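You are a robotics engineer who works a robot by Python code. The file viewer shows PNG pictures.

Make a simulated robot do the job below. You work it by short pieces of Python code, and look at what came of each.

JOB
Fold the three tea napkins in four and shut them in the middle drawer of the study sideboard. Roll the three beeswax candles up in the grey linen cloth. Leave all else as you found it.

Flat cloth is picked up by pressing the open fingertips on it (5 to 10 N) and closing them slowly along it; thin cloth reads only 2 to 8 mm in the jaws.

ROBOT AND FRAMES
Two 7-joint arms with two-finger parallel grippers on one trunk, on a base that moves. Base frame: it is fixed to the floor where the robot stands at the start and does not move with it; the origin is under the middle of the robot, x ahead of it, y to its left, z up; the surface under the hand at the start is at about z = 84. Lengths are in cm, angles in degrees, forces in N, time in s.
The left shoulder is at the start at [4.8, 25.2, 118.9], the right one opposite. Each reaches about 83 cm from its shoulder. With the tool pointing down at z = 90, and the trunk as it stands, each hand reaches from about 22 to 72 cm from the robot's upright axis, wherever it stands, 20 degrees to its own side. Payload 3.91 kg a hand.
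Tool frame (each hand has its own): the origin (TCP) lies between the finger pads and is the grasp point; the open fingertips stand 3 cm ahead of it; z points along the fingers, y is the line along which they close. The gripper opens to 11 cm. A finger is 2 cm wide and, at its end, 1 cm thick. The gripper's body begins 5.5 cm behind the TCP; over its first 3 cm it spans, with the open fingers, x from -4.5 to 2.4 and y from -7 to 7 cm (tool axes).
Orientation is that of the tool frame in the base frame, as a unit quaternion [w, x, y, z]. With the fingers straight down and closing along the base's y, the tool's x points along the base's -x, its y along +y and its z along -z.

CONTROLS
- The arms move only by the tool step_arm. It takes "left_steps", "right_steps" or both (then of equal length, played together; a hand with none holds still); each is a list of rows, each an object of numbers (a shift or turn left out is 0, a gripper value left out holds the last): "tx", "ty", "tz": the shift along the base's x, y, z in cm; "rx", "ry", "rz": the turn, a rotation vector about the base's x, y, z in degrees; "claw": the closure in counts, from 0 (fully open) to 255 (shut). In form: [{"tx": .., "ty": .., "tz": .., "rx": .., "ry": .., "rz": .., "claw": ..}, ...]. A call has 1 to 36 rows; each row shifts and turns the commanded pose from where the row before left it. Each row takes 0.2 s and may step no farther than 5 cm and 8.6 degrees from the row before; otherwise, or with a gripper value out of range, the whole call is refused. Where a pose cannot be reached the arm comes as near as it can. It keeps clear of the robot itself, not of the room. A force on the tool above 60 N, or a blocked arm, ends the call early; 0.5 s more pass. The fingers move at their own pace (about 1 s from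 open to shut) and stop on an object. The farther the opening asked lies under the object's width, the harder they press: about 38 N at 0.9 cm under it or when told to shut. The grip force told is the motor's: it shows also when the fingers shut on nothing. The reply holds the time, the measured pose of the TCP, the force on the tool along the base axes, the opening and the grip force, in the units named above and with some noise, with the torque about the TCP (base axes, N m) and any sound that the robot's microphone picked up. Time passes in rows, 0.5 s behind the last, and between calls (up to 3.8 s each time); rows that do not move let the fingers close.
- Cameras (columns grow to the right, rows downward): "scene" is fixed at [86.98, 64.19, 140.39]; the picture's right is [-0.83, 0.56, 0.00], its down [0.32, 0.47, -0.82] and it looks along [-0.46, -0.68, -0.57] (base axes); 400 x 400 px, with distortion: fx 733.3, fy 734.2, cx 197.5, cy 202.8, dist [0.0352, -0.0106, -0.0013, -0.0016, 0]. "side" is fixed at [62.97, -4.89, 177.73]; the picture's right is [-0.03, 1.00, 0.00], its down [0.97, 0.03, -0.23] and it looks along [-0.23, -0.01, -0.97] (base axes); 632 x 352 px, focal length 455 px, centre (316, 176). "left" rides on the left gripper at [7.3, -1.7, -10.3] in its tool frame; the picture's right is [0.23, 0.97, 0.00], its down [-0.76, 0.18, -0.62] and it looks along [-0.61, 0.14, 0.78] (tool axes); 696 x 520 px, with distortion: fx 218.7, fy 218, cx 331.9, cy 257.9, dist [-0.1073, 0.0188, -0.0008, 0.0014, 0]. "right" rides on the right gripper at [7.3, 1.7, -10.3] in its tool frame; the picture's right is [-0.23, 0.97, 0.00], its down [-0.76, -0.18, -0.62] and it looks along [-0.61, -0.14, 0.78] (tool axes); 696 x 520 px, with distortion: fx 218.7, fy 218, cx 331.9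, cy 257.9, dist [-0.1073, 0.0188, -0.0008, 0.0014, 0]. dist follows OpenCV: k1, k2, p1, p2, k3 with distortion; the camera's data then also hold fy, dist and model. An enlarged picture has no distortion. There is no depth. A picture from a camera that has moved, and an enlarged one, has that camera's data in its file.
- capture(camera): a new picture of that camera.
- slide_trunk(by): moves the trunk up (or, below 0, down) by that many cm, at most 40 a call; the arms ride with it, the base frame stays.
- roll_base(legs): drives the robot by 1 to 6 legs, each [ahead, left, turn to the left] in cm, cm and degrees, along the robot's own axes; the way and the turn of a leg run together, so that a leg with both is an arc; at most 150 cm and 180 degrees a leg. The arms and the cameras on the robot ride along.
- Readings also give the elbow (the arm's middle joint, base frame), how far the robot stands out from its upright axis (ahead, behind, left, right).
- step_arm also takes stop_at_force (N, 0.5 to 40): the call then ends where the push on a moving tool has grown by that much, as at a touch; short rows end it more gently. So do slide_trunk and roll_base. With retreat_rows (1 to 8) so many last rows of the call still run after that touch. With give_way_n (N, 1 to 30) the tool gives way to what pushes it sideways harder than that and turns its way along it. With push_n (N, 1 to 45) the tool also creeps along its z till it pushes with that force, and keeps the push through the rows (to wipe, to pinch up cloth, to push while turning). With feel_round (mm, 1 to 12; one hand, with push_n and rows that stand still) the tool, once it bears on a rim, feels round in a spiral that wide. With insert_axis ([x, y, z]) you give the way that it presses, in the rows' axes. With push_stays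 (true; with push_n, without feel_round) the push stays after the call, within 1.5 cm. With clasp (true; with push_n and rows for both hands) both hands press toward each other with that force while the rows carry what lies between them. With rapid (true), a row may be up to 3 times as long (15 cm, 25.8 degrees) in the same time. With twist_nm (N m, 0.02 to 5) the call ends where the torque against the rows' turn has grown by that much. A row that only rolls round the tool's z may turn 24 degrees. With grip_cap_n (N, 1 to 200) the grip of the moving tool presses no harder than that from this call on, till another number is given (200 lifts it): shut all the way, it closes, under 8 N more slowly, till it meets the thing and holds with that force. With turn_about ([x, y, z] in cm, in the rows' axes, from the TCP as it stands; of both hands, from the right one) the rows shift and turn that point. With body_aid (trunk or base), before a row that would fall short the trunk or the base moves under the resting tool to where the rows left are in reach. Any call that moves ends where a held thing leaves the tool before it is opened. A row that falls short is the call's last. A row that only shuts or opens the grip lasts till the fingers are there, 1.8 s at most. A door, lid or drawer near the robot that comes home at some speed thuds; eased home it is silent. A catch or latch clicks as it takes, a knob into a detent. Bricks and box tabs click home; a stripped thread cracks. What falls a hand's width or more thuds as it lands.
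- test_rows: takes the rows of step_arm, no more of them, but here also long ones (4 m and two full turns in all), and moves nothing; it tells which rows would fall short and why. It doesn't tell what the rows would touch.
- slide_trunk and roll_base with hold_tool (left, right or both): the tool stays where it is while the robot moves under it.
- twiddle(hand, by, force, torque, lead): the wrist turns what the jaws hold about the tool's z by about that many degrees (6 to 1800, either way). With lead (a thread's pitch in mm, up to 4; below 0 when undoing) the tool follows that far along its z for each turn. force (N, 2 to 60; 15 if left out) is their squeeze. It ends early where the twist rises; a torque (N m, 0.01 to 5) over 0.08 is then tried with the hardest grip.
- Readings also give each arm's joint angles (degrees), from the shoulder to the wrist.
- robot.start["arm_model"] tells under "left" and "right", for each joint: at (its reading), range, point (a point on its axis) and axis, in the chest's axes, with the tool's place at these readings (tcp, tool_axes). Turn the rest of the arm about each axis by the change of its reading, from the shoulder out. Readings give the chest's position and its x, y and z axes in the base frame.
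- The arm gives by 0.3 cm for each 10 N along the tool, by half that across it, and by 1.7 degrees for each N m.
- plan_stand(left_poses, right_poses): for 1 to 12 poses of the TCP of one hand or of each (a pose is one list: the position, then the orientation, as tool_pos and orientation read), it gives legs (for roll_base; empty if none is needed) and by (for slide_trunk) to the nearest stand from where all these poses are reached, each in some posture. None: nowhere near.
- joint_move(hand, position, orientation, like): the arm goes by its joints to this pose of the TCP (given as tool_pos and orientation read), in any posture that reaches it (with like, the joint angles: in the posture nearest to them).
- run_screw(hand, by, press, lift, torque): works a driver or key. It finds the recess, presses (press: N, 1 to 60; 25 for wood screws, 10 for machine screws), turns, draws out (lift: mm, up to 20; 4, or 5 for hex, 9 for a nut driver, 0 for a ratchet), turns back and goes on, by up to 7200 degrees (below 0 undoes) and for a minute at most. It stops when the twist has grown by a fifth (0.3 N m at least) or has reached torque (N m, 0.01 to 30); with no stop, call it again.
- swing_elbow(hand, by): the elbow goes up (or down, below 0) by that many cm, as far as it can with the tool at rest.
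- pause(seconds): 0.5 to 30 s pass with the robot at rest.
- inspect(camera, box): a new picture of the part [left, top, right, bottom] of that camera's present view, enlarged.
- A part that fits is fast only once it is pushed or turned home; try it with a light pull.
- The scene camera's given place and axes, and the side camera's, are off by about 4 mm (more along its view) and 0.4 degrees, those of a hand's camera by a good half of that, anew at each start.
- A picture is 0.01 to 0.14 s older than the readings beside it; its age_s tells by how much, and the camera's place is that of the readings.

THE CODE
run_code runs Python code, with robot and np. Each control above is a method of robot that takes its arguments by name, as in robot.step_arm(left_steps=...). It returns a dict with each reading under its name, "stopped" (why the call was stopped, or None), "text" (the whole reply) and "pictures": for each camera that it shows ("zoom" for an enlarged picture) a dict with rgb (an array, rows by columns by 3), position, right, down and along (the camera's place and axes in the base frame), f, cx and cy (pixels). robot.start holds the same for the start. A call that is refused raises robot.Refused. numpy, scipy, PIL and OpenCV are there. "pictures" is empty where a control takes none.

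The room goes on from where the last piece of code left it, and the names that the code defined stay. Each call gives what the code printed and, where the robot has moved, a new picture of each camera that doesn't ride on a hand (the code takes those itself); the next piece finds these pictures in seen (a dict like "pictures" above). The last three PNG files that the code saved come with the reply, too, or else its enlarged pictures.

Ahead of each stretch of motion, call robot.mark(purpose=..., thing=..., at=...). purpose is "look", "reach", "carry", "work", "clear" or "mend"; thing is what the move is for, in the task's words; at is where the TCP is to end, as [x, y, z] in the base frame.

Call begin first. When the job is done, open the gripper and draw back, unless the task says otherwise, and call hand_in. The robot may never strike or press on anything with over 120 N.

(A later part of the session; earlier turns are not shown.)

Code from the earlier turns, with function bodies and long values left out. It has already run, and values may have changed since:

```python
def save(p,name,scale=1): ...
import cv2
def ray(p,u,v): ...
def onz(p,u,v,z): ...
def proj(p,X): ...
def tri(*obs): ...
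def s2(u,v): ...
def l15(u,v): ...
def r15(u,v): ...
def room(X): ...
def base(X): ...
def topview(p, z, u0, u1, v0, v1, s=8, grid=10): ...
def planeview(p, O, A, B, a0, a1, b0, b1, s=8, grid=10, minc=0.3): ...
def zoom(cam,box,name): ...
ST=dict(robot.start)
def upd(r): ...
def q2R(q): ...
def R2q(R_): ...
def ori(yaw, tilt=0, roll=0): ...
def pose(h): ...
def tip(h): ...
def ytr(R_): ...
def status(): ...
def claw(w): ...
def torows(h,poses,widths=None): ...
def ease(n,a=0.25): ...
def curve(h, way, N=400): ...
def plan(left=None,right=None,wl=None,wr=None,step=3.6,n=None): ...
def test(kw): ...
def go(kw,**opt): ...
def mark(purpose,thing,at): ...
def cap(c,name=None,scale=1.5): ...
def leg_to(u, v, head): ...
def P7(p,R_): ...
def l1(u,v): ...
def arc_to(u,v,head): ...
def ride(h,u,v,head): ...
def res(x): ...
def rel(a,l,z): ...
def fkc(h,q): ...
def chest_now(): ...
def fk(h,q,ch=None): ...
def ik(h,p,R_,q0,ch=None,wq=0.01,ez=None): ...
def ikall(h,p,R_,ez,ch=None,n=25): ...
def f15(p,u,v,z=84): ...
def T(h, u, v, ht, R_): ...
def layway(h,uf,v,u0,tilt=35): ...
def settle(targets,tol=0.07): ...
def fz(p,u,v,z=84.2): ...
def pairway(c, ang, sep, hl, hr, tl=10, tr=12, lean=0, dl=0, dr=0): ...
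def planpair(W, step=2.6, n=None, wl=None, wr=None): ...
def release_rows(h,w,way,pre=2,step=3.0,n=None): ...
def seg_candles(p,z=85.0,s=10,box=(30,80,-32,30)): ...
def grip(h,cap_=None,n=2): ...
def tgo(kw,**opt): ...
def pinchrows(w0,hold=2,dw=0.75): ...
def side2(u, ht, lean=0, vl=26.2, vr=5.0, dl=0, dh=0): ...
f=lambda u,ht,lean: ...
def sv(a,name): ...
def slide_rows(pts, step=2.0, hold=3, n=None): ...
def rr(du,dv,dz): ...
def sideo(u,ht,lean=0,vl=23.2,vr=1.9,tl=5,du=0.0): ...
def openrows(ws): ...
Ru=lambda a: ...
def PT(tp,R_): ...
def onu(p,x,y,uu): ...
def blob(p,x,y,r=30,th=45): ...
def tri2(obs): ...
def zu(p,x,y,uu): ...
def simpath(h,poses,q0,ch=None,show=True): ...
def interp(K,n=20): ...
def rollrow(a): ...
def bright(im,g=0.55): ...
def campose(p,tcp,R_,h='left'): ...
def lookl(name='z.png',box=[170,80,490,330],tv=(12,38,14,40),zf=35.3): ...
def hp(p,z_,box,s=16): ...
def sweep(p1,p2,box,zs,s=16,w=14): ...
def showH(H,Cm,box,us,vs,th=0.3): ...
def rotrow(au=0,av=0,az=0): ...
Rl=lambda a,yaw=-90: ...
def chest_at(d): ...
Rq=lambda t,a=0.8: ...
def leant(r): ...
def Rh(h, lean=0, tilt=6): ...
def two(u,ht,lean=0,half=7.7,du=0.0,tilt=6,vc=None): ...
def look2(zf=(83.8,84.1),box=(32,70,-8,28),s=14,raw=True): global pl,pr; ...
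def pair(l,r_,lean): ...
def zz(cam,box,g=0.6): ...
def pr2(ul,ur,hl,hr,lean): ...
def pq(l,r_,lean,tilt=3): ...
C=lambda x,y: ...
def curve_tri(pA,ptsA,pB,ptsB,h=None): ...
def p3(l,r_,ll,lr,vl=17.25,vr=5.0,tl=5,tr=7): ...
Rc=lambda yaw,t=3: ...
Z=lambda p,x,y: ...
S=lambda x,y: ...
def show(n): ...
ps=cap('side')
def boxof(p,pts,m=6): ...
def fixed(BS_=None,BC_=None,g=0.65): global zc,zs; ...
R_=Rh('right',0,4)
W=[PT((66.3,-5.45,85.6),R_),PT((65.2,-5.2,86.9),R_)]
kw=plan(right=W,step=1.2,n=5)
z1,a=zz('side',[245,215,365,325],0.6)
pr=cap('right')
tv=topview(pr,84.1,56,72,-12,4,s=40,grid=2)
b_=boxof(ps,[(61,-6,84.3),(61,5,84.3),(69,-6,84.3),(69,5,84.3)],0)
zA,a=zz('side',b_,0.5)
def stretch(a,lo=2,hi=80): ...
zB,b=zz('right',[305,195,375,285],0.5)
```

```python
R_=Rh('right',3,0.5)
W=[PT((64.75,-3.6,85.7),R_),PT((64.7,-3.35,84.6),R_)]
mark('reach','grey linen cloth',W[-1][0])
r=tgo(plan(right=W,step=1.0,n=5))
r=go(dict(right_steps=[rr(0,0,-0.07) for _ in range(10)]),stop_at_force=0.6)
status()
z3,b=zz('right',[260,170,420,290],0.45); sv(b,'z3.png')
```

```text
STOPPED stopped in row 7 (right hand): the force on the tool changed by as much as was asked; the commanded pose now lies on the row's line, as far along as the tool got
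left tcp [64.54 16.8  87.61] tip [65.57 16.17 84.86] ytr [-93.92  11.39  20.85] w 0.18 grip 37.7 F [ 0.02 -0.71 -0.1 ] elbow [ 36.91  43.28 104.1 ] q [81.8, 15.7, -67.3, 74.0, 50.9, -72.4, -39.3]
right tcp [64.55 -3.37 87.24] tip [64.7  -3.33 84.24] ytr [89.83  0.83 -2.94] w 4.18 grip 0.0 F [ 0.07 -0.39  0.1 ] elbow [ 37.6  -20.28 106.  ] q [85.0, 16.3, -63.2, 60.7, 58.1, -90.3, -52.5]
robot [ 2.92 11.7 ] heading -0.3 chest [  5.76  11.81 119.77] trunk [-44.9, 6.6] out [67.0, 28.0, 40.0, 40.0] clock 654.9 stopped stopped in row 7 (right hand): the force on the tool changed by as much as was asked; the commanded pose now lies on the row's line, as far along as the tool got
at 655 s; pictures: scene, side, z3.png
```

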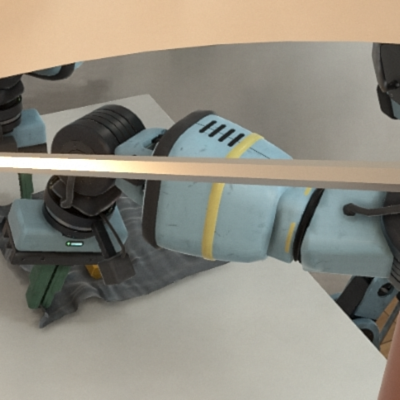

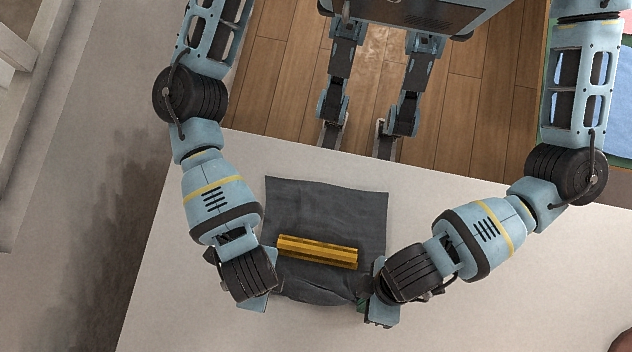

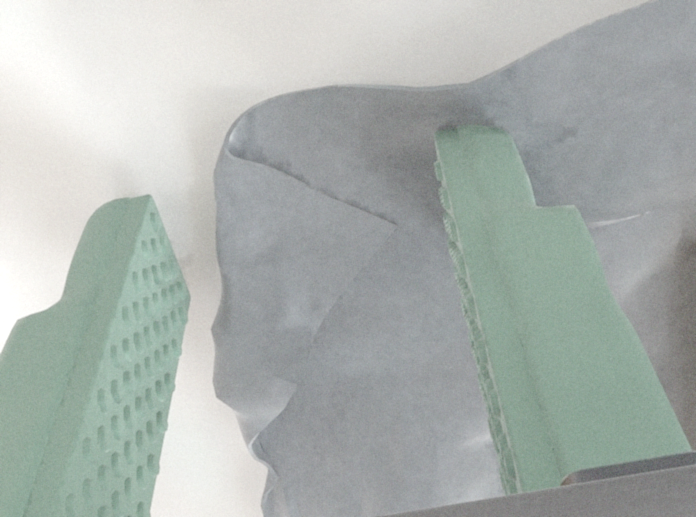

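```python
mark('reach','grey linen cloth',pose('right')[0]+np.array([2.2,-0.4,0]))
rows=slide_rows([(2.2,-0.4)],step=0.7,hold=0); rows[0]['tz']=0.02
r=go(dict(right_steps=rows)); status()
z3,b=zz('right',[260,170,420,290],0.45); sv(b,'z3.png')
z1,a=zz('side',[245,215,365,325],0.6)
tv=topview(z1,84.3,52,72,-10,20,s=36,grid=2); sv(bright(tv,0.55),'tv.png')
```

```text
left tcp [64.54 16.8  87.61] tip [65.57 16.17 84.86] ytr [-93.92  11.39  20.85] w 0.18 grip 38.0 F [ 0.28 -0.46 -0.4 ] elbow [ 36.91  43.28 104.1 ] q [81.8, 15.7, -67.3, 74.1, 50.9, -72.4, -39.3]
right tcp [66.68 -3.77 87.23] tip [66.83 -3.73 84.23] ytr [89.83  0.83 -2.94] w 4.18 grip 0.0 F [-0.2  -0.03  0.2 ] elbow [ 38.38 -18.3  107.09] q [87.3, 12.9, -62.9, 51.3, 58.1, -88.3, -57.4]
robot [ 2.92 11.7 ] heading -0.3 chest [  5.76  11.81 119.77] trunk [-44.9, 6.6] out [69.0, 28.0, 40.0, 38.0] clock 656.2 stopped None
at 656 s; pictures: scene, side, z3.png, tv.png
```

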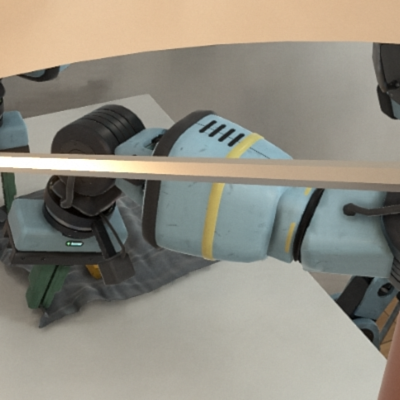

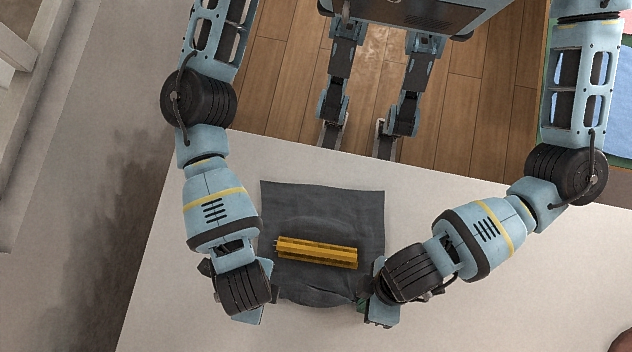

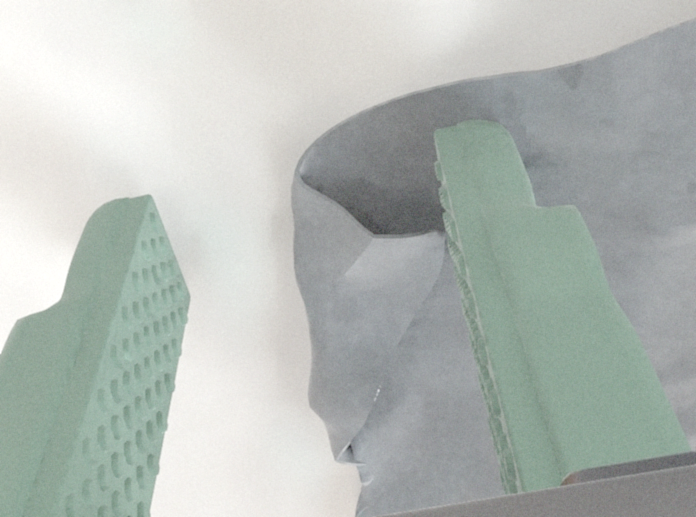

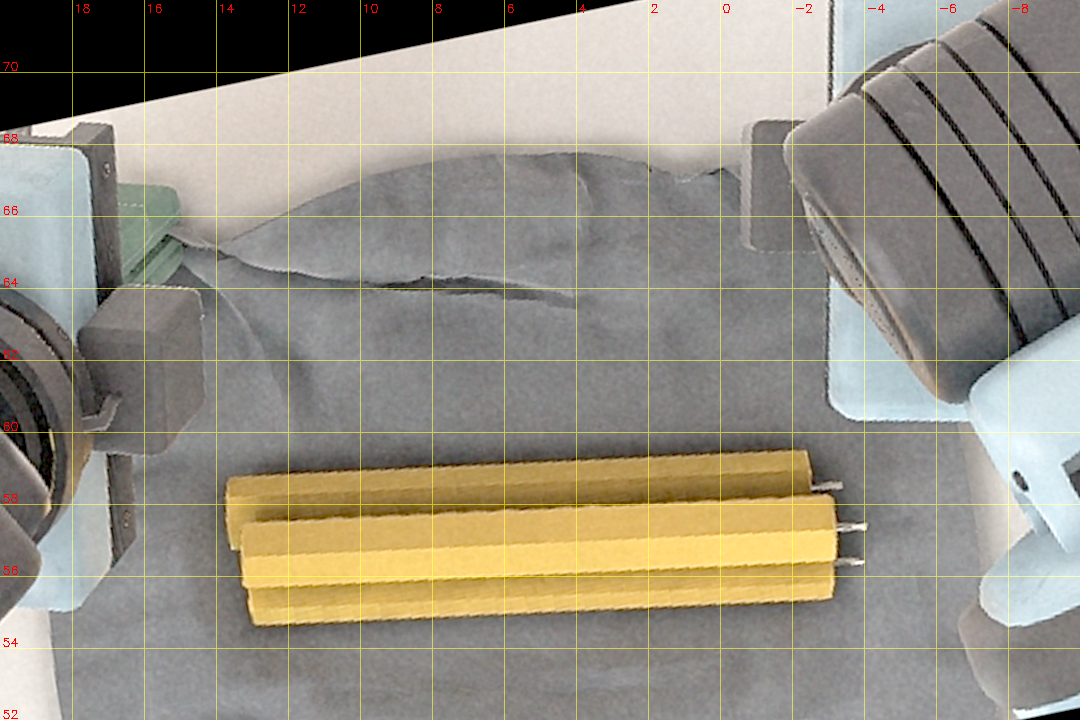

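```python
mark('reach','grey linen cloth',pose('right')[0]+np.array([0,0,0.1]))
rows=[dict(**rr(0,0,0.1),claw=claw(3.7)),dict(claw=claw(3.2)),dict(claw=claw(2.7)),dict(claw=claw(2.2)),dict(claw=claw(1.8))]
r=go(dict(right_steps=rows)); status()
z3,b=zz('right',[280,185,400,275],0.45); sv(b,'z3.png')
```

```text
left tcp [64.54 16.81 87.61] tip [65.57 16.18 84.86] ytr [-93.92  11.39  20.85] w 0.18 grip 37.8 F [ 0.05 -0.3  -0.4 ] elbow [ 36.91  43.28 104.1 ] q [81.8, 15.7, -67.3, 74.1, 50.9, -72.4, -39.3]
right tcp [66.7  -3.69 87.35] tip [66.85 -3.65 84.35] ytr [89.76  0.82 -2.77] w 1.78 grip 0.1 F [ 0.15 -0.28 -0.3 ] elbow [ 38.46 -18.15 107.2 ] q [87.5, 12.7, -62.9, 51.1, 58.1, -88.5, -57.4]
robot [ 2.92 11.7 ] heading -0.3 chest [  5.77  11.82 119.77] trunk [-44.9, 6.6] out [69.0, 28.0, 40.0, 38.0] clock 657.4 stopped None
at 657 s; pictures: scene, side, z3.png
```

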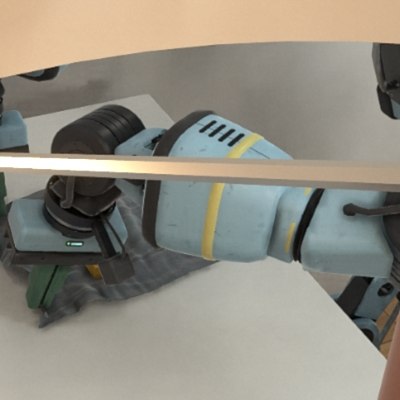

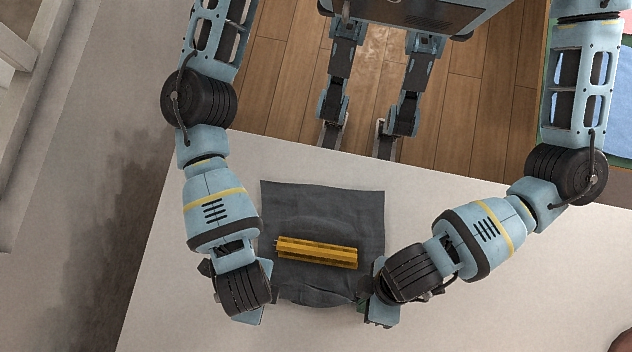

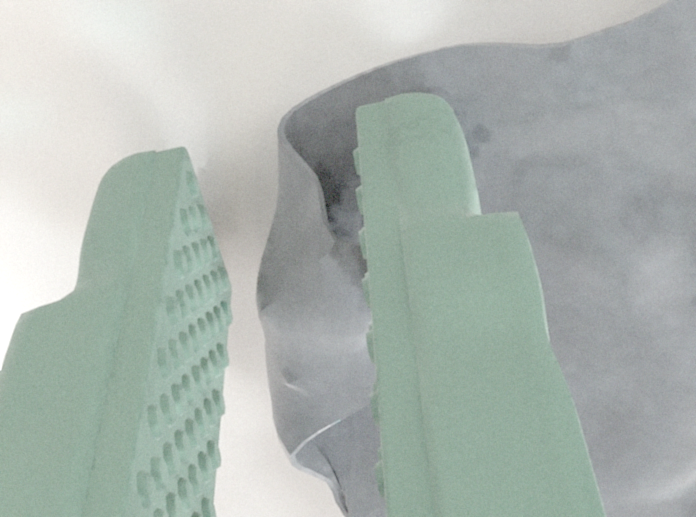

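```python
r=go(dict(right_steps=[dict(claw=claw(1.3)),dict(claw=claw(0.72)),dict(claw=255)])); status()
z3,b=zz('right',[280,170,420,280],0.45); sv(b,'z3.png')
z1,a=zz('side',[235,160,385,325],0.6)
tv=topview(z1,84.3,40,72,-12,22,s=26,grid=2); sv(bright(tv,0.55),'tv.png')
```

```text
left tcp [64.54 16.8  87.61] tip [65.57 16.17 84.86] ytr [-93.92  11.39  20.85] w 0.18 grip 38.5 F [ 0.07 -0.39 -0.4 ] elbow [ 36.91  43.28 104.1 ] q [81.8, 15.7, -67.3, 74.1, 50.9, -72.4, -39.3]
right tcp [66.71 -3.7  87.34] tip [66.85 -3.66 84.34] ytr [89.76  0.82 -2.77] w 0.18 grip 23.6 F [-0.06 -0.21 -0.3 ] elbow [ 38.46 -18.15 107.2 ] q [87.5, 12.7, -62.9, 51.1, 58.1, -88.5, -57.4]
robot [ 2.92 11.7 ] heading -0.3 chest [  5.77  11.82 119.77] trunk [-44.9, 6.6] out [69.0, 28.0, 40.0, 38.0] clock 663.4 stopped None
at 663 s; pictures: scene, side, z3.png, tv.png
```

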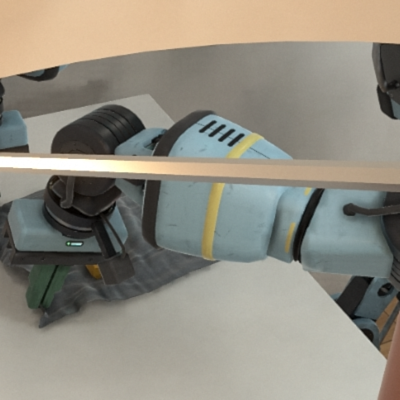

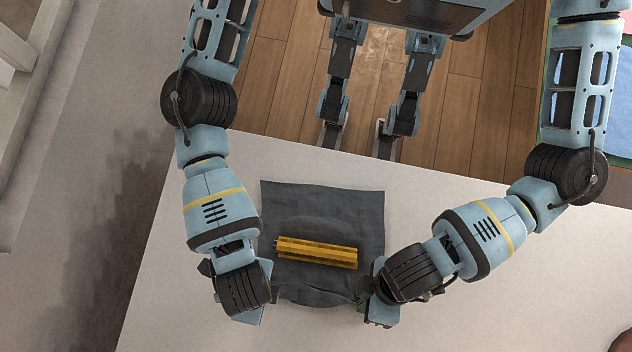

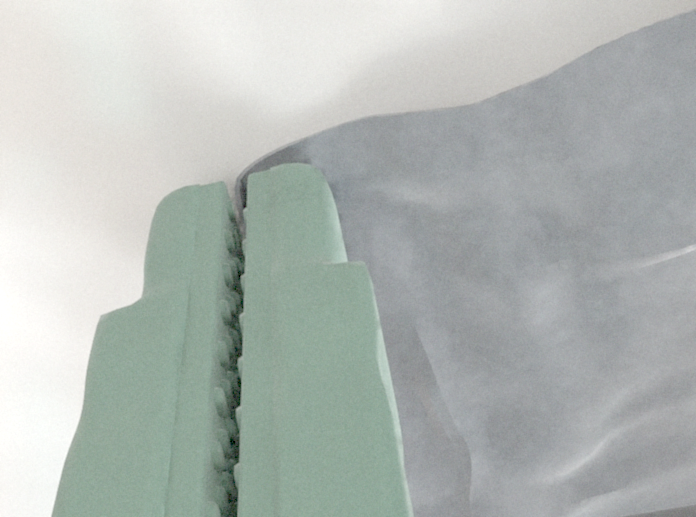

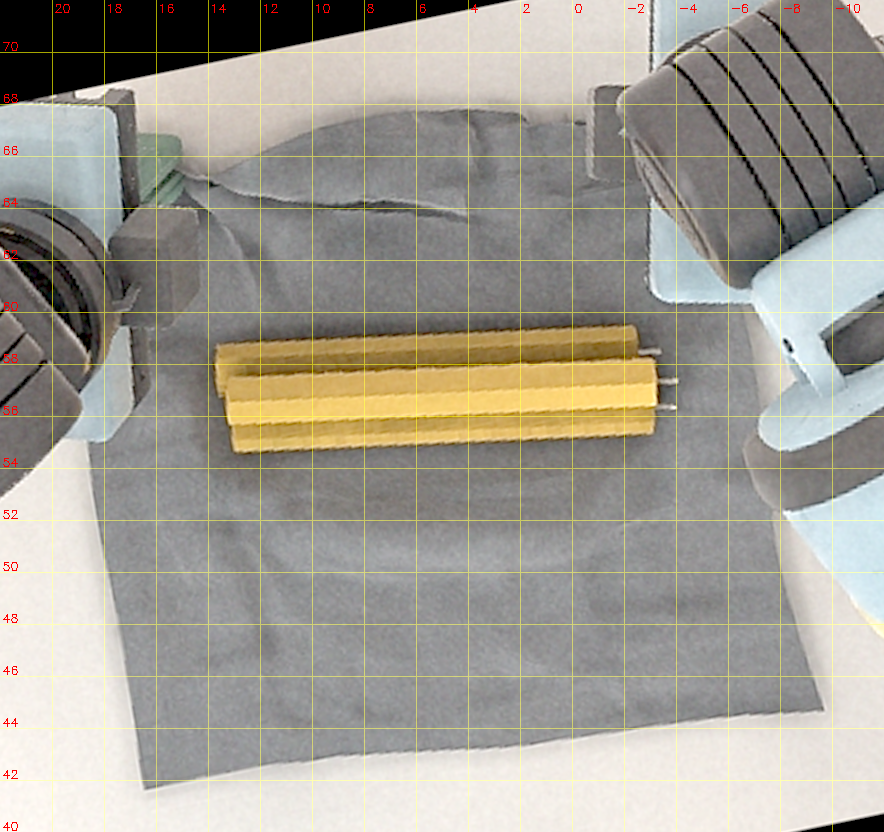

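```python
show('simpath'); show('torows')
HULL=np.array([(-0.525,0),(0,0.91),(-1.575,3.64),(-2.625,3.64),(-4.2,0.91),(-3.675,0)])
def invol(L,ang,H=HULL):
    # end of a taut string of length L that leaves the hull at direction ang (deg, 0=+u, 90=up)
    p=H[0].copy()
    for q in H[1:]:
        a=np.degrees(np.arctan2(q[1]-p[1],q[0]-p[0]))%360; d=np.linalg.norm(q-p)
        if ang>a and L>d: L-=d; p=q.copy()
        else: break
    return p+L*np.array([np.cos(np.radians(ang)),np.sin(np.radians(ang))])
Fv=lambda v: 58.75+(13.6-v)*0.047
W=[]
for ang,lean,sl in [(25,10,0.25),(50,10,0.35),(80,15,0.4),(110,22,0.45),(140,30,0.45),(170,37,0.4),(200,40,0.3)]:
    l=invol(7.6-sl,ang); r_=invol(8.1-sl,ang)
    vl=16.17+(Fv(16)+l[0]-65.57)*0.047; vr=-3.7+(Fv(-4)+r_[0]-66.85)*0.047
    L_=(Fv(16)+l[0],vl,l[1]); R2=(Fv(-4)+r_[0],vr,r_[1]); print(np.round(L_,2),np.round(R2,2))
    W.append((T('left',*L_,Rh('left',max(lean,18),9)),T('right',*R2,Rh('right',lean,4))))
kw=planpair(W,step=1.5); print(len(kw['left_steps']),robot.test_rows(**kw)['text'][:400])
```

```text
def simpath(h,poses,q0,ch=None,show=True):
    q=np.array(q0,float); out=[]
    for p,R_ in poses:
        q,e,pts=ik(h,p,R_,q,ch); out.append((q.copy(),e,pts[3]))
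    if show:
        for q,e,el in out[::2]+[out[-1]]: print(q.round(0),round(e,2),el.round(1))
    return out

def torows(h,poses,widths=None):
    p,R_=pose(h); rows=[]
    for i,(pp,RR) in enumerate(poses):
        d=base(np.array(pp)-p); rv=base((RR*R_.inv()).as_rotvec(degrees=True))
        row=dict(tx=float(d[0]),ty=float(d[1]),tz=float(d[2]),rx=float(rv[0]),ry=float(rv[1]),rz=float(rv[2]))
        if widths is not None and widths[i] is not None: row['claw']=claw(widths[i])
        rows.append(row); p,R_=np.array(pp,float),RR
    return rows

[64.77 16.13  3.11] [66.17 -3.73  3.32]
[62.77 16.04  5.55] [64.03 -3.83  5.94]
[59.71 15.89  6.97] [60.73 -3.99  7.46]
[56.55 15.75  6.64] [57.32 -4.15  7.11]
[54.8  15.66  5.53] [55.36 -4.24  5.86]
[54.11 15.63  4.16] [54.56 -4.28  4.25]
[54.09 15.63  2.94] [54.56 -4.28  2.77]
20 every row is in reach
at 663 s; pictures: scene, side
```

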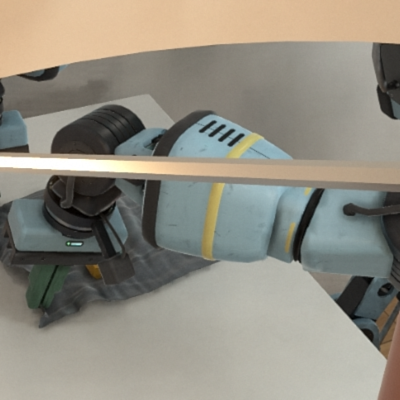

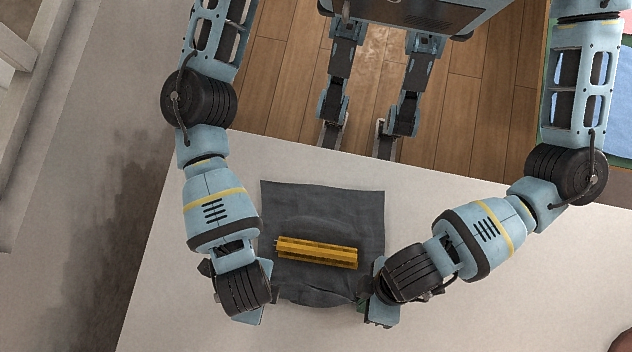

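```python
for h,j in(('left',0),('right',1)):
    simpath(h,[w[j] for w in W],ST[h+'_joint angles'] if h+'_joint angles' in ST else None)
mark('work','grey linen cloth',W[2][1][0])
r=go(planpair(W[:3],step=1.4)); status()
z1,a=zz('side',[235,160,385,325],0.6)
tv=topview(z1,84.3,40,72,-12,22,s=26,grid=2); sv(bright(tv,0.55),'tv.png')
pl=cap('left'); pr=cap('right'); sv(np.hstack([bright(pl['rgb'],0.65)[60:400,40:560],bright(pr['rgb'],0.65)[60:400,140:660]]),'hands.png')
```

```text
[ 87.  15. -71.  75.  55. -77. -36.] 0.0 [ 38.   43.  106.4]
[ 87.  20. -70.  91.  55. -84. -27.] 0.0 [ 37.6  45.7 106.9]
[ 80.  25. -74. 109.  37. -85. -15.] 0.0 [ 35.2  48.4 103.8]
[ 76.  27. -80. 113.  21. -81. -10.] 0.0 [ 33.5  49.2 101.7]
[ 76.  27. -80. 113.  21. -81. -10.] 0.0 [ 33.5  49.2 101.7]
[ 86.  21. -62.  69.  58. -87. -51.] 0.0 [ 37.1 -22.9 106.6]
[ 85.  31. -64.  93.  59. -90. -37.] 0.0 [ 35.  -28.4 107.4]
[ 77.  41. -68. 116.  41. -84. -24.] 0.0 [ 30.6 -33.1 105. ]
[ 72.  43. -74. 120.  23. -77. -16.] 0.0 [ 28.4 -34.2 103.4]
[ 72.  43. -74. 120.  23. -77. -16.] 0.0 [ 28.4 -34.2 103.4]
left tcp [58.79 16.4  93.5 ] tip [59.71 15.94 90.68] ytr [-92.92   8.34  18.19] w 0.18 grip 38.2 F [ 0.1  -0.59 -0.7 ] elbow [ 37.21  45.16 105.61] q [84.1, 19.1, -66.4, 90.8, 52.5, -87.0, -29.1]
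right tcp [59.96 -4.22 94.42] tip [60.74 -4.02 91.53] ytr [ 90.88   3.76 -15.12] w 0.18 grip 24.1 F [ 0.03 -0.2  -0.3 ] elbow [ 34.64 -27.68 105.7 ] q [81.8, 29.5, -58.8, 92.7, 55.3, -93.1, -39.4]
robot [ 2.92 11.7 ] heading -0.3 chest [  5.77  11.82 119.77] trunk [-44.9, 6.6] out [61.0, 28.0, 41.0, 47.0] clock 666.1 stopped None
at 666 s; pictures: scene, side, tv.png, hands.png
```

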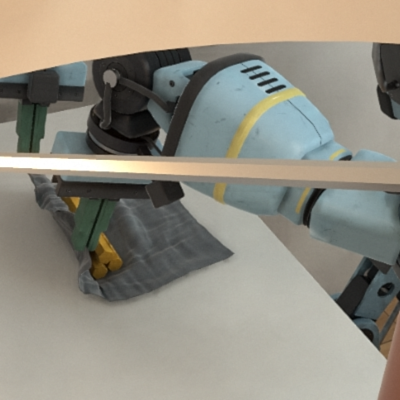

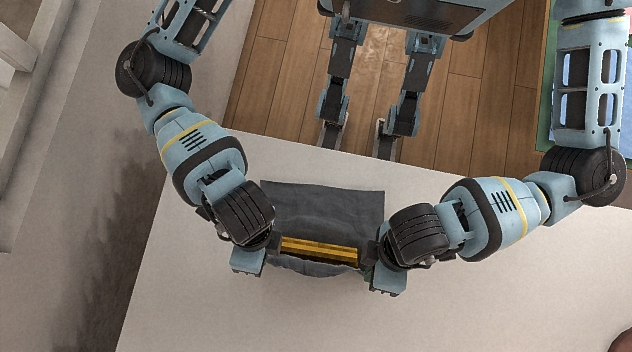

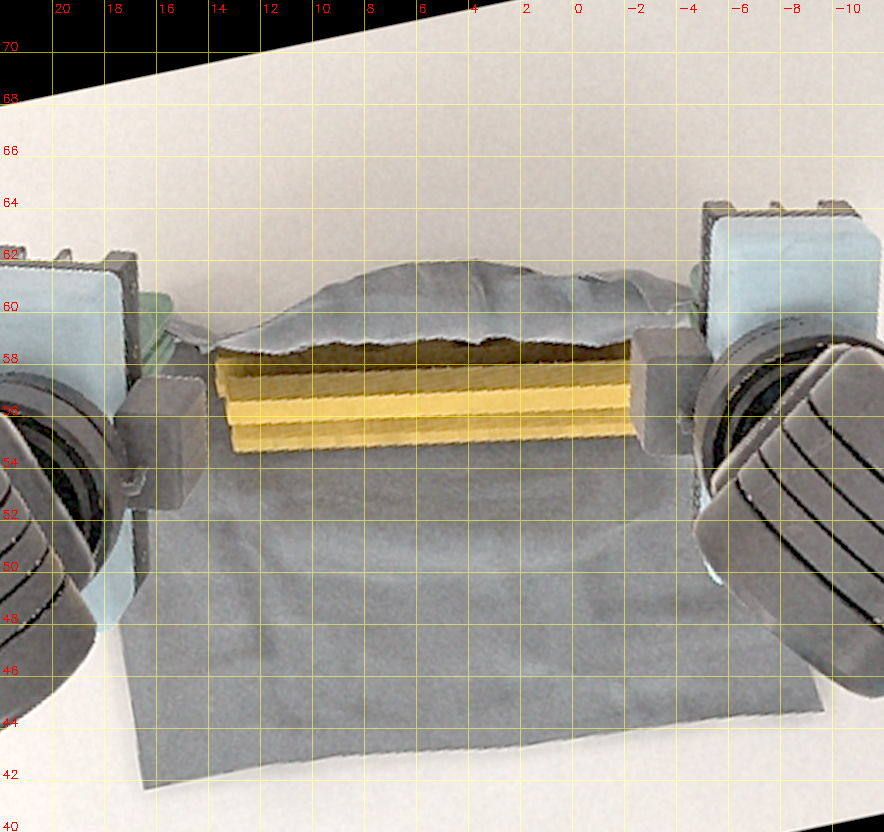

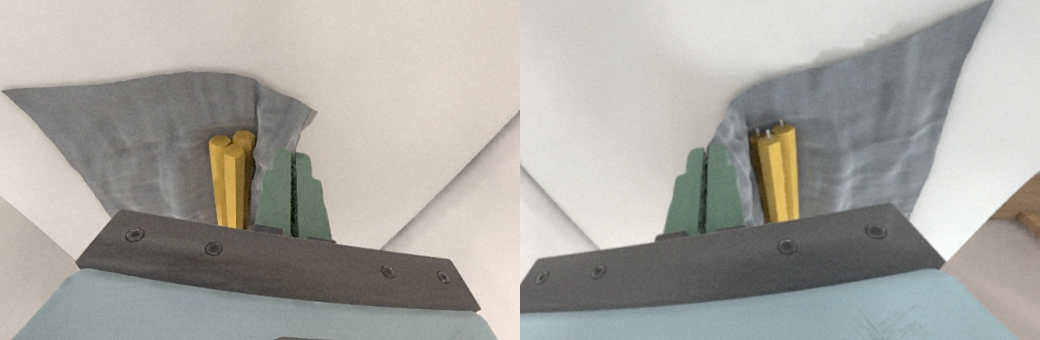

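```python
zc,b=zz('scene',[10,160,160,310],0.55); sv(cv2.resize(b.astype(np.uint8),None,fx=2,fy=2,interpolation=cv2.INTER_CUBIC),'zc.png')
z3,b=zz('right',[280,130,420,300],0.5); z4,c=zz('left',[260,130,400,300],0.5); sv(np.hstack([c,b]),'z3.png')
z1,a=zz('side',[262,235,378,300],0.55); sv(cv2.resize(a.astype(np.uint8),None,fx=2,fy=2,interpolation=cv2.INTER_CUBIC),'z1.png')
```

```text
at 666 s; pictures: zc.png, z3.png, z1.png
```

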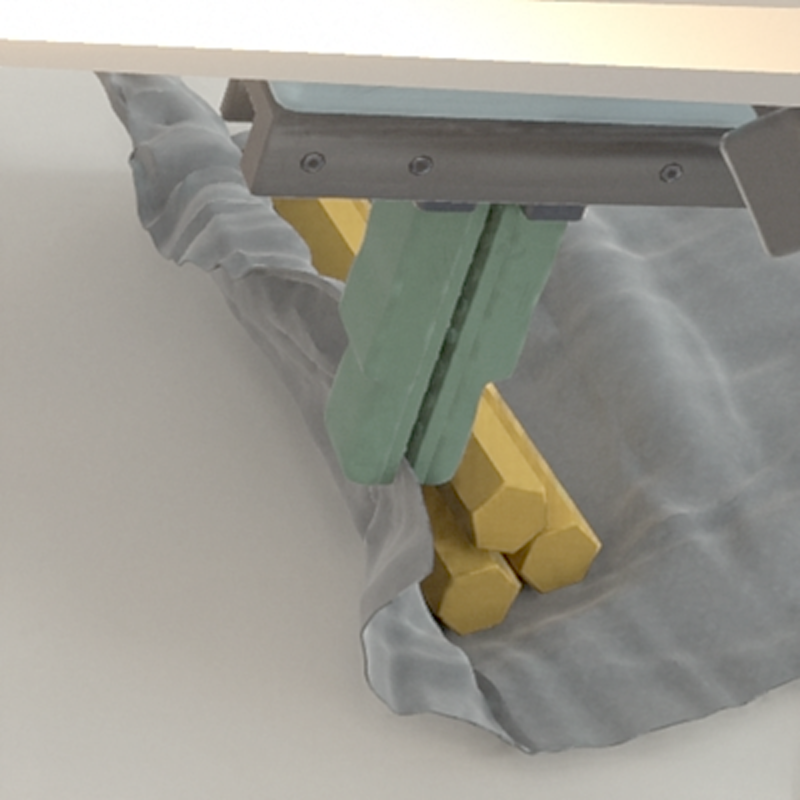

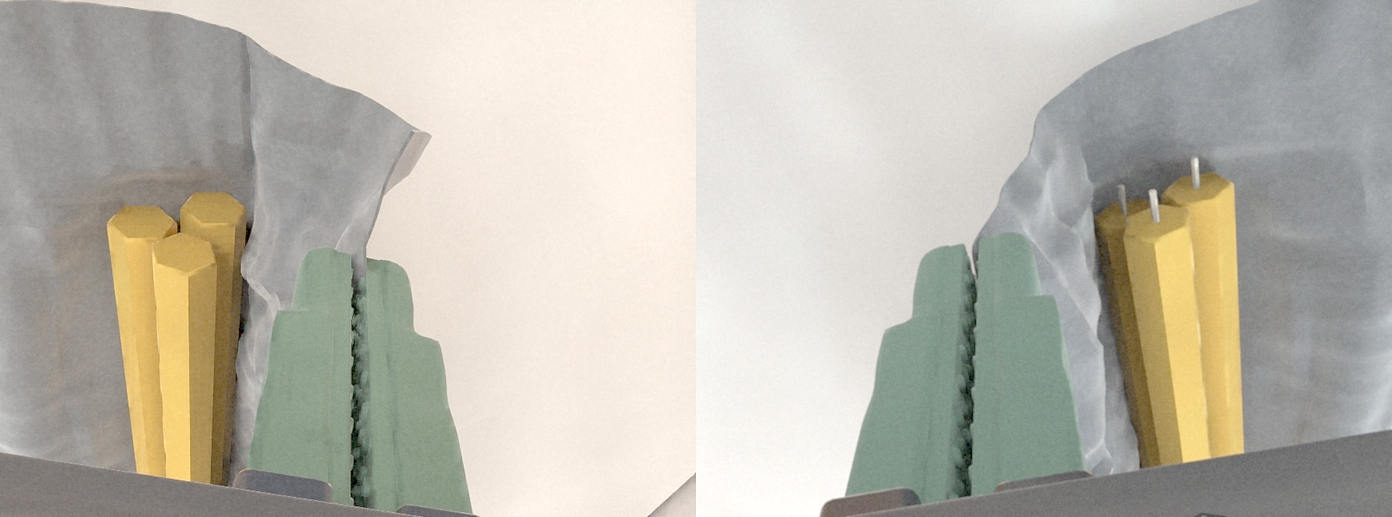

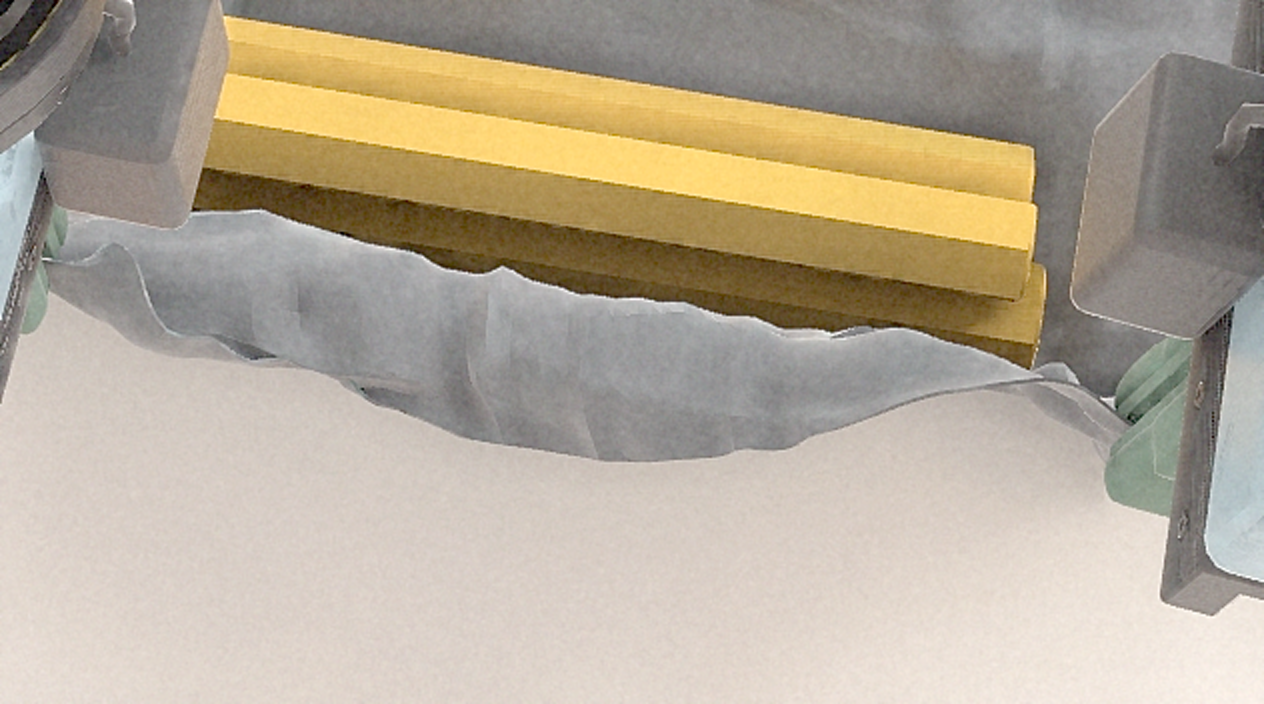

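```python
Wt=[(T('left',59.7,15.9,7.0,Rh('left',18,14)),T('right',60.6,-4.9,7.4,Rh('right',15,11)))]
mark('work','grey linen cloth',Wt[0][1][0])
r=go(planpair(Wt,step=0.9,n=6),stop_at_force=1.2); status()
def lk():
    global z1,zc
    z1,a=zz('side',[255,225,385,300],0.55); sv(cv2.resize(a.astype(np.uint8),None,fx=1.8,fy=1.8,interpolation=cv2.INTER_CUBIC),'z1.png')
    zc,b=zz('scene',[10,160,160,310],0.55); sv(cv2.resize(b.astype(np.uint8),None,fx=1.6,fy=1.6,interpolation=cv2.INTER_CUBIC),'zc.png')
lk()
```

```text
left tcp [58.81 16.6  93.44] tip [59.7  15.86 90.67] ytr [-94.59  13.47  18.5 ] w 0.18 grip 38.3 F [ 0.4  -0.54 -0.3 ] elbow [ 36.36  46.44 104.81] q [82.1, 21.2, -64.1, 92.2, 54.6, -82.9, -31.3]
right tcp [59.81 -5.5  94.29] tip [60.57 -4.91 91.45] ytr [ 93.02  10.79 -15.22] w 0.18 grip 24.6 F [-0.12  0.08 -0.3 ] elbow [ 33.07 -29.69 105.  ] q [78.7, 33.3, -54.8, 93.9, 60.2, -87.9, -43.7]
robot [ 2.91 11.71] heading -0.3 chest [  5.77  11.82 119.77] trunk [-44.9, 6.6] out [61.0, 28.0, 42.0, 49.0] clock 667.6 stopped None
at 668 s; pictures: scene, side, z1.png, zc.png
```

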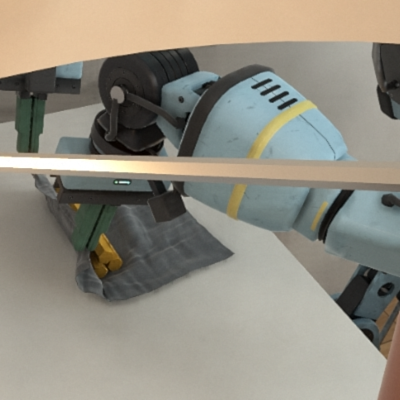

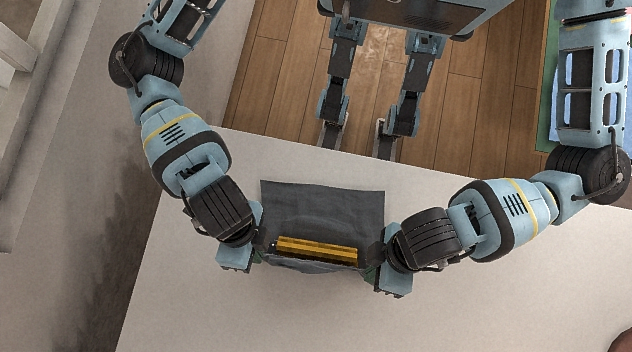

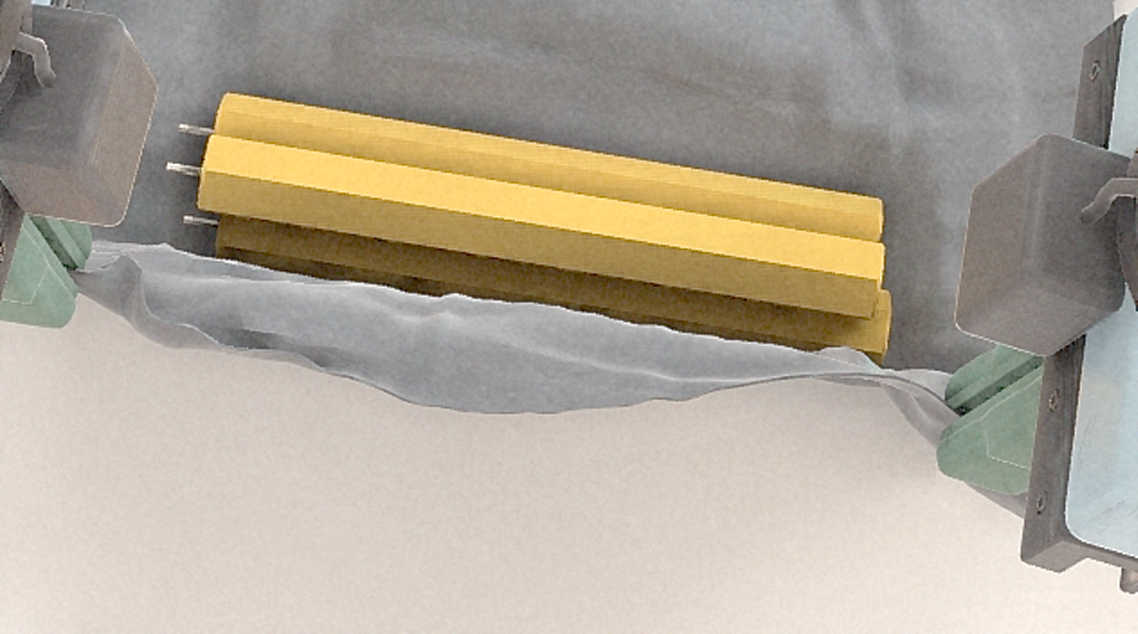

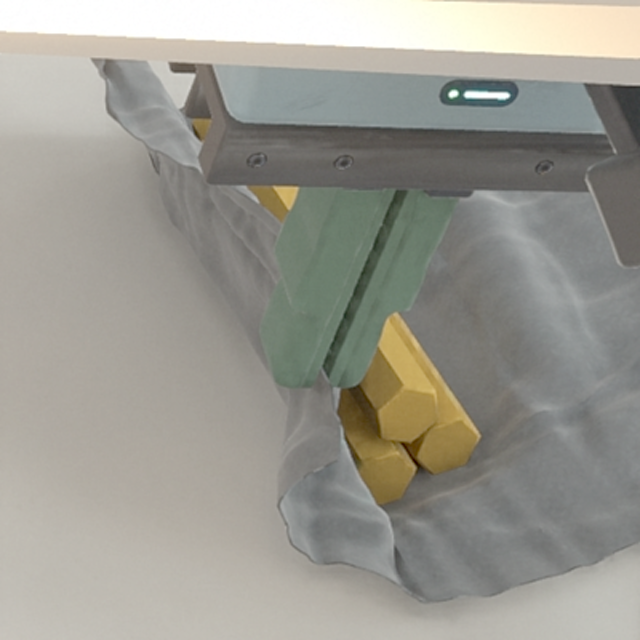

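```python
def st_(ang,leanL,leanR,tl,tr,sl=0.4,spread=0.0,LL=7.8,LR=8.1):
    l=invol(LL-sl,ang); r_=invol(LR-sl,ang)
    vl=16.17+(Fv(16)+l[0]-65.57)*0.047+spread*0.3; vr=-4.6+(Fv(-4)+r_[0]-66.85)*0.047-spread*0.7
    return (T('left',Fv(16)+l[0],vl,l[1],Rh('left',leanL,tl)),T('right',Fv(-4)+r_[0],vr,r_[1],Rh('right',leanR,tr)))
W=[st_(92,32,30,16,11,spread=0.4),st_(112,40,38,16,9,spread=0.6),st_(140,42,38,14,6,spread=0.6),st_(170,42,38,12,3,spread=0.6),st_(195,42,38,12,3,spread=0.5)]
for h,j in(('left',0),('right',1)):
    o=simpath(h,[w[j] for w in W],ST[h+'_joint angles'],show=False)
    for (q,e,el),w in zip(o,W): print(h,np.round(w[j][0]+w[j][1].apply([0,0,3]),1),q.round(0),round(e,2),el.round(1))
print(robot.test_rows(**planpair(W,step=1.4))['text'][:300])
```

```text
left [58.4 16.  91. ] [ 79.  27. -68. 106.  40. -76. -24.] 0.0 [ 34.5  49.7 103.7]
left [56.3 15.9 90.5] [ 76.  30. -72. 114.  28. -74. -18.] 0.0 [ 33.1  51.  102.5]
left [54.6 15.8 89.4] [ 74.  29. -74. 117.  22. -77. -15.] 0.0 [ 32.5  50.7 101.3]
left [53.9 15.8 87.9] [ 72.  28. -75. 116.  19. -79. -13.] 0.0 [ 32.2  50.2 100.5]
left [53.9 15.8 86.8] [ 71.  28. -76. 115.  17. -78. -13.] 0.0 [ 31.9  50.1 100.1]
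right [59.3 -5.2 91.6] [ 74.  41. -58. 109.  47. -78. -36.] 0.0 [ 29.9 -33.3 104.2]
right [57.1 -5.5 91.1] [ 74.  46. -65. 118.  36. -74. -26.] 0.0 [ 28.3 -35.4 104.9]
right [55.3 -5.6 89.9] [ 73.  46. -67. 121.  32. -78. -22.] 0.0 [ 28.1 -35.3 104.4]
right [54.6 -5.6 88.3] [ 72.  44. -70. 121.  28. -80. -20.] 0.0 [ 28.1 -34.7 103.6]
right [54.6 -5.5 87.1] [ 71.  44. -71. 120.  26. -79. -19.] 0.0 [ 27.9 -34.6 103.2]
every row is in reach
at 668 s; pictures: scene, side
```

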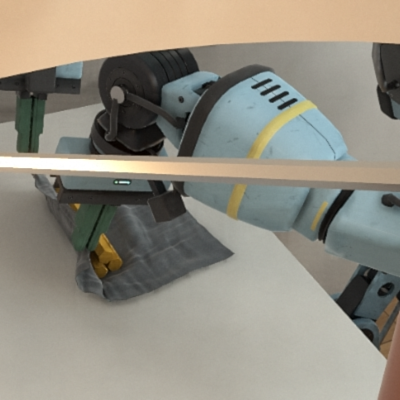

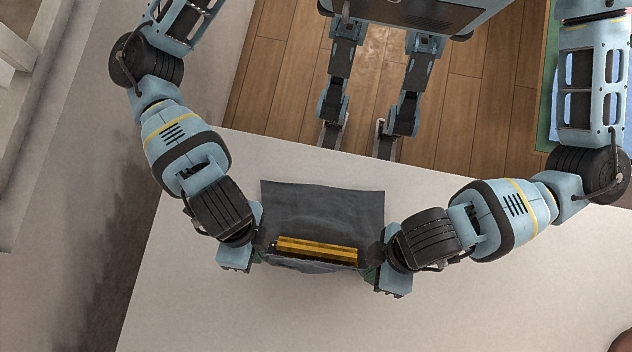

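```python
mark('work','grey linen cloth',W[1][1][0])
r=go(planpair(W[:2],step=1.6),stop_at_force=2.5); status(); lk()
```

```text
left tcp [54.39 16.69 92.68] tip [56.25 15.86 90.47] ytr [-100.29   12.31   41.1 ] w 0.18 grip 38.1 F [ 0.41 -1.76 -0.1 ] elbow [ 32.46  50.64 101.29] q [73.1, 28.9, -69.1, 113.8, 27.0, -75.6, -19.7]
right tcp [55.26 -5.93 93.49] tip [57.08 -5.47 91.15] ytr [ 95.48   6.91 -38.32] w 0.18 grip 23.9 F [-0.29  1.07 -0.2 ] elbow [ 27.55 -34.52 102.59] q [67.9, 43.5, -58.0, 118.3, 34.2, -76.9, -30.2]
robot [ 2.91 11.71] heading -0.3 chest [  5.75  11.81 119.81] trunk [-44.9, 6.6] out [55.0, 28.0, 46.0, 54.0] clock 670.5 stopped None
at 671 s; pictures: scene, side, z1.png, zc.png
```

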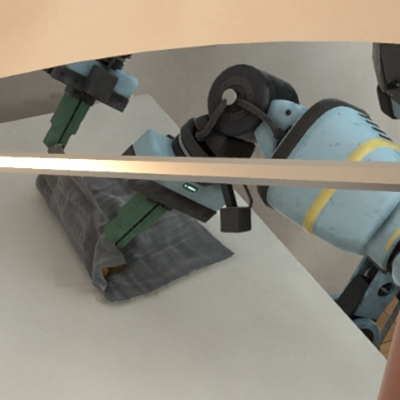

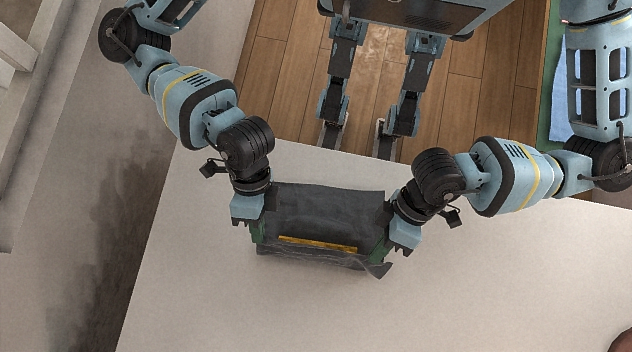

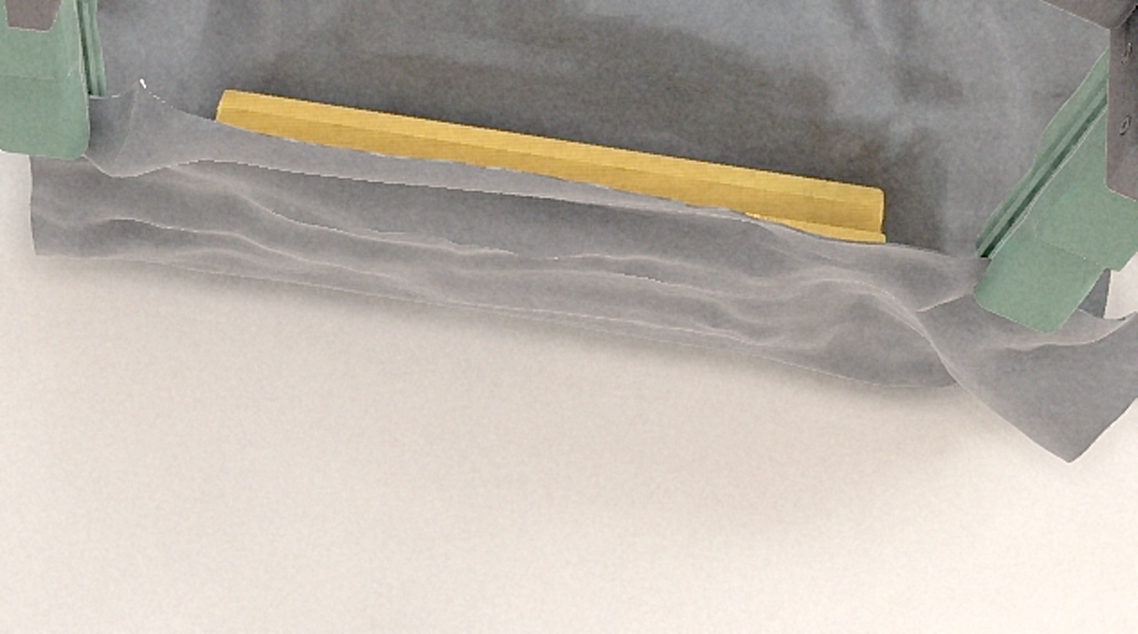

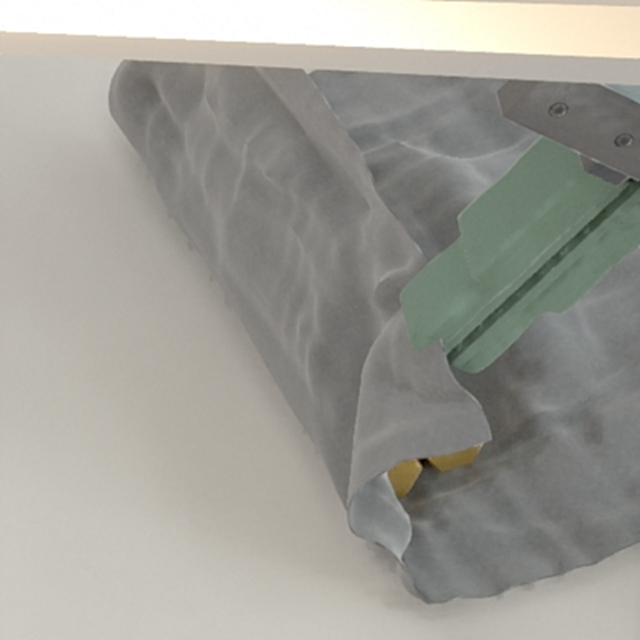

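```python
W=[st_(135,42,38,14,6,spread=0.55,LL=8.6,LR=8.3),st_(165,42,36,12,3,spread=0.55,LL=9.0,LR=8.4),st_(190,42,35,11,2,spread=0.45,LL=9.1,LR=8.5)]
for w in W: print([np.round(x[0]+x[1].apply([0,0,3]),1) for x in w])
mark('work','grey linen cloth',W[-1][1][0])
r=go(planpair(W,step=1.3),stop_at_force=2.5); status(); lk()
z3,b=zz('right',[280,130,460,300],0.5); z4,c=zz('left',[200,130,380,300],0.5); sv(np.hstack([c,b]),'z3.png')
```

```text
[array([54.2, 15.8, 90.2]), array([55.4, -5.5, 90.3])]
[array([52.8, 15.7, 88.5]), array([54.3, -5.6, 88.7])]
[array([52.6, 15.7, 86.7]), array([54.1, -5.5, 87.2])]
left tcp [50.66 16.28 88.93] tip [52.62 15.71 86.74] ytr [-97.16   8.34  42.32] w 0.18 grip 37.6 F [-0.15 -1.45  0.3 ] elbow [31.31 49.7  99.1 ] q [69.0, 27.5, -74.9, 117.2, 15.7, -81.4, -13.1]
right tcp [52.54 -5.63 89.61] tip [54.26 -5.51 87.16] ytr [ 91.45   1.61 -35.11] w 0.18 grip 23.8 F [-0.17  0.98 -0.1 ] elbow [ 27.25 -33.36 100.89] q [65.2, 41.1, -62.0, 119.6, 27.6, -84.2, -25.6]
robot [ 2.91 11.71] heading -0.3 chest [  5.78  11.81 119.77] trunk [-44.9, 6.6] out [52.0, 28.0, 45.0, 53.0] clock 673.4 stopped None
at 674 s; pictures: scene, side, z1.png, zc.png, z3.png
```

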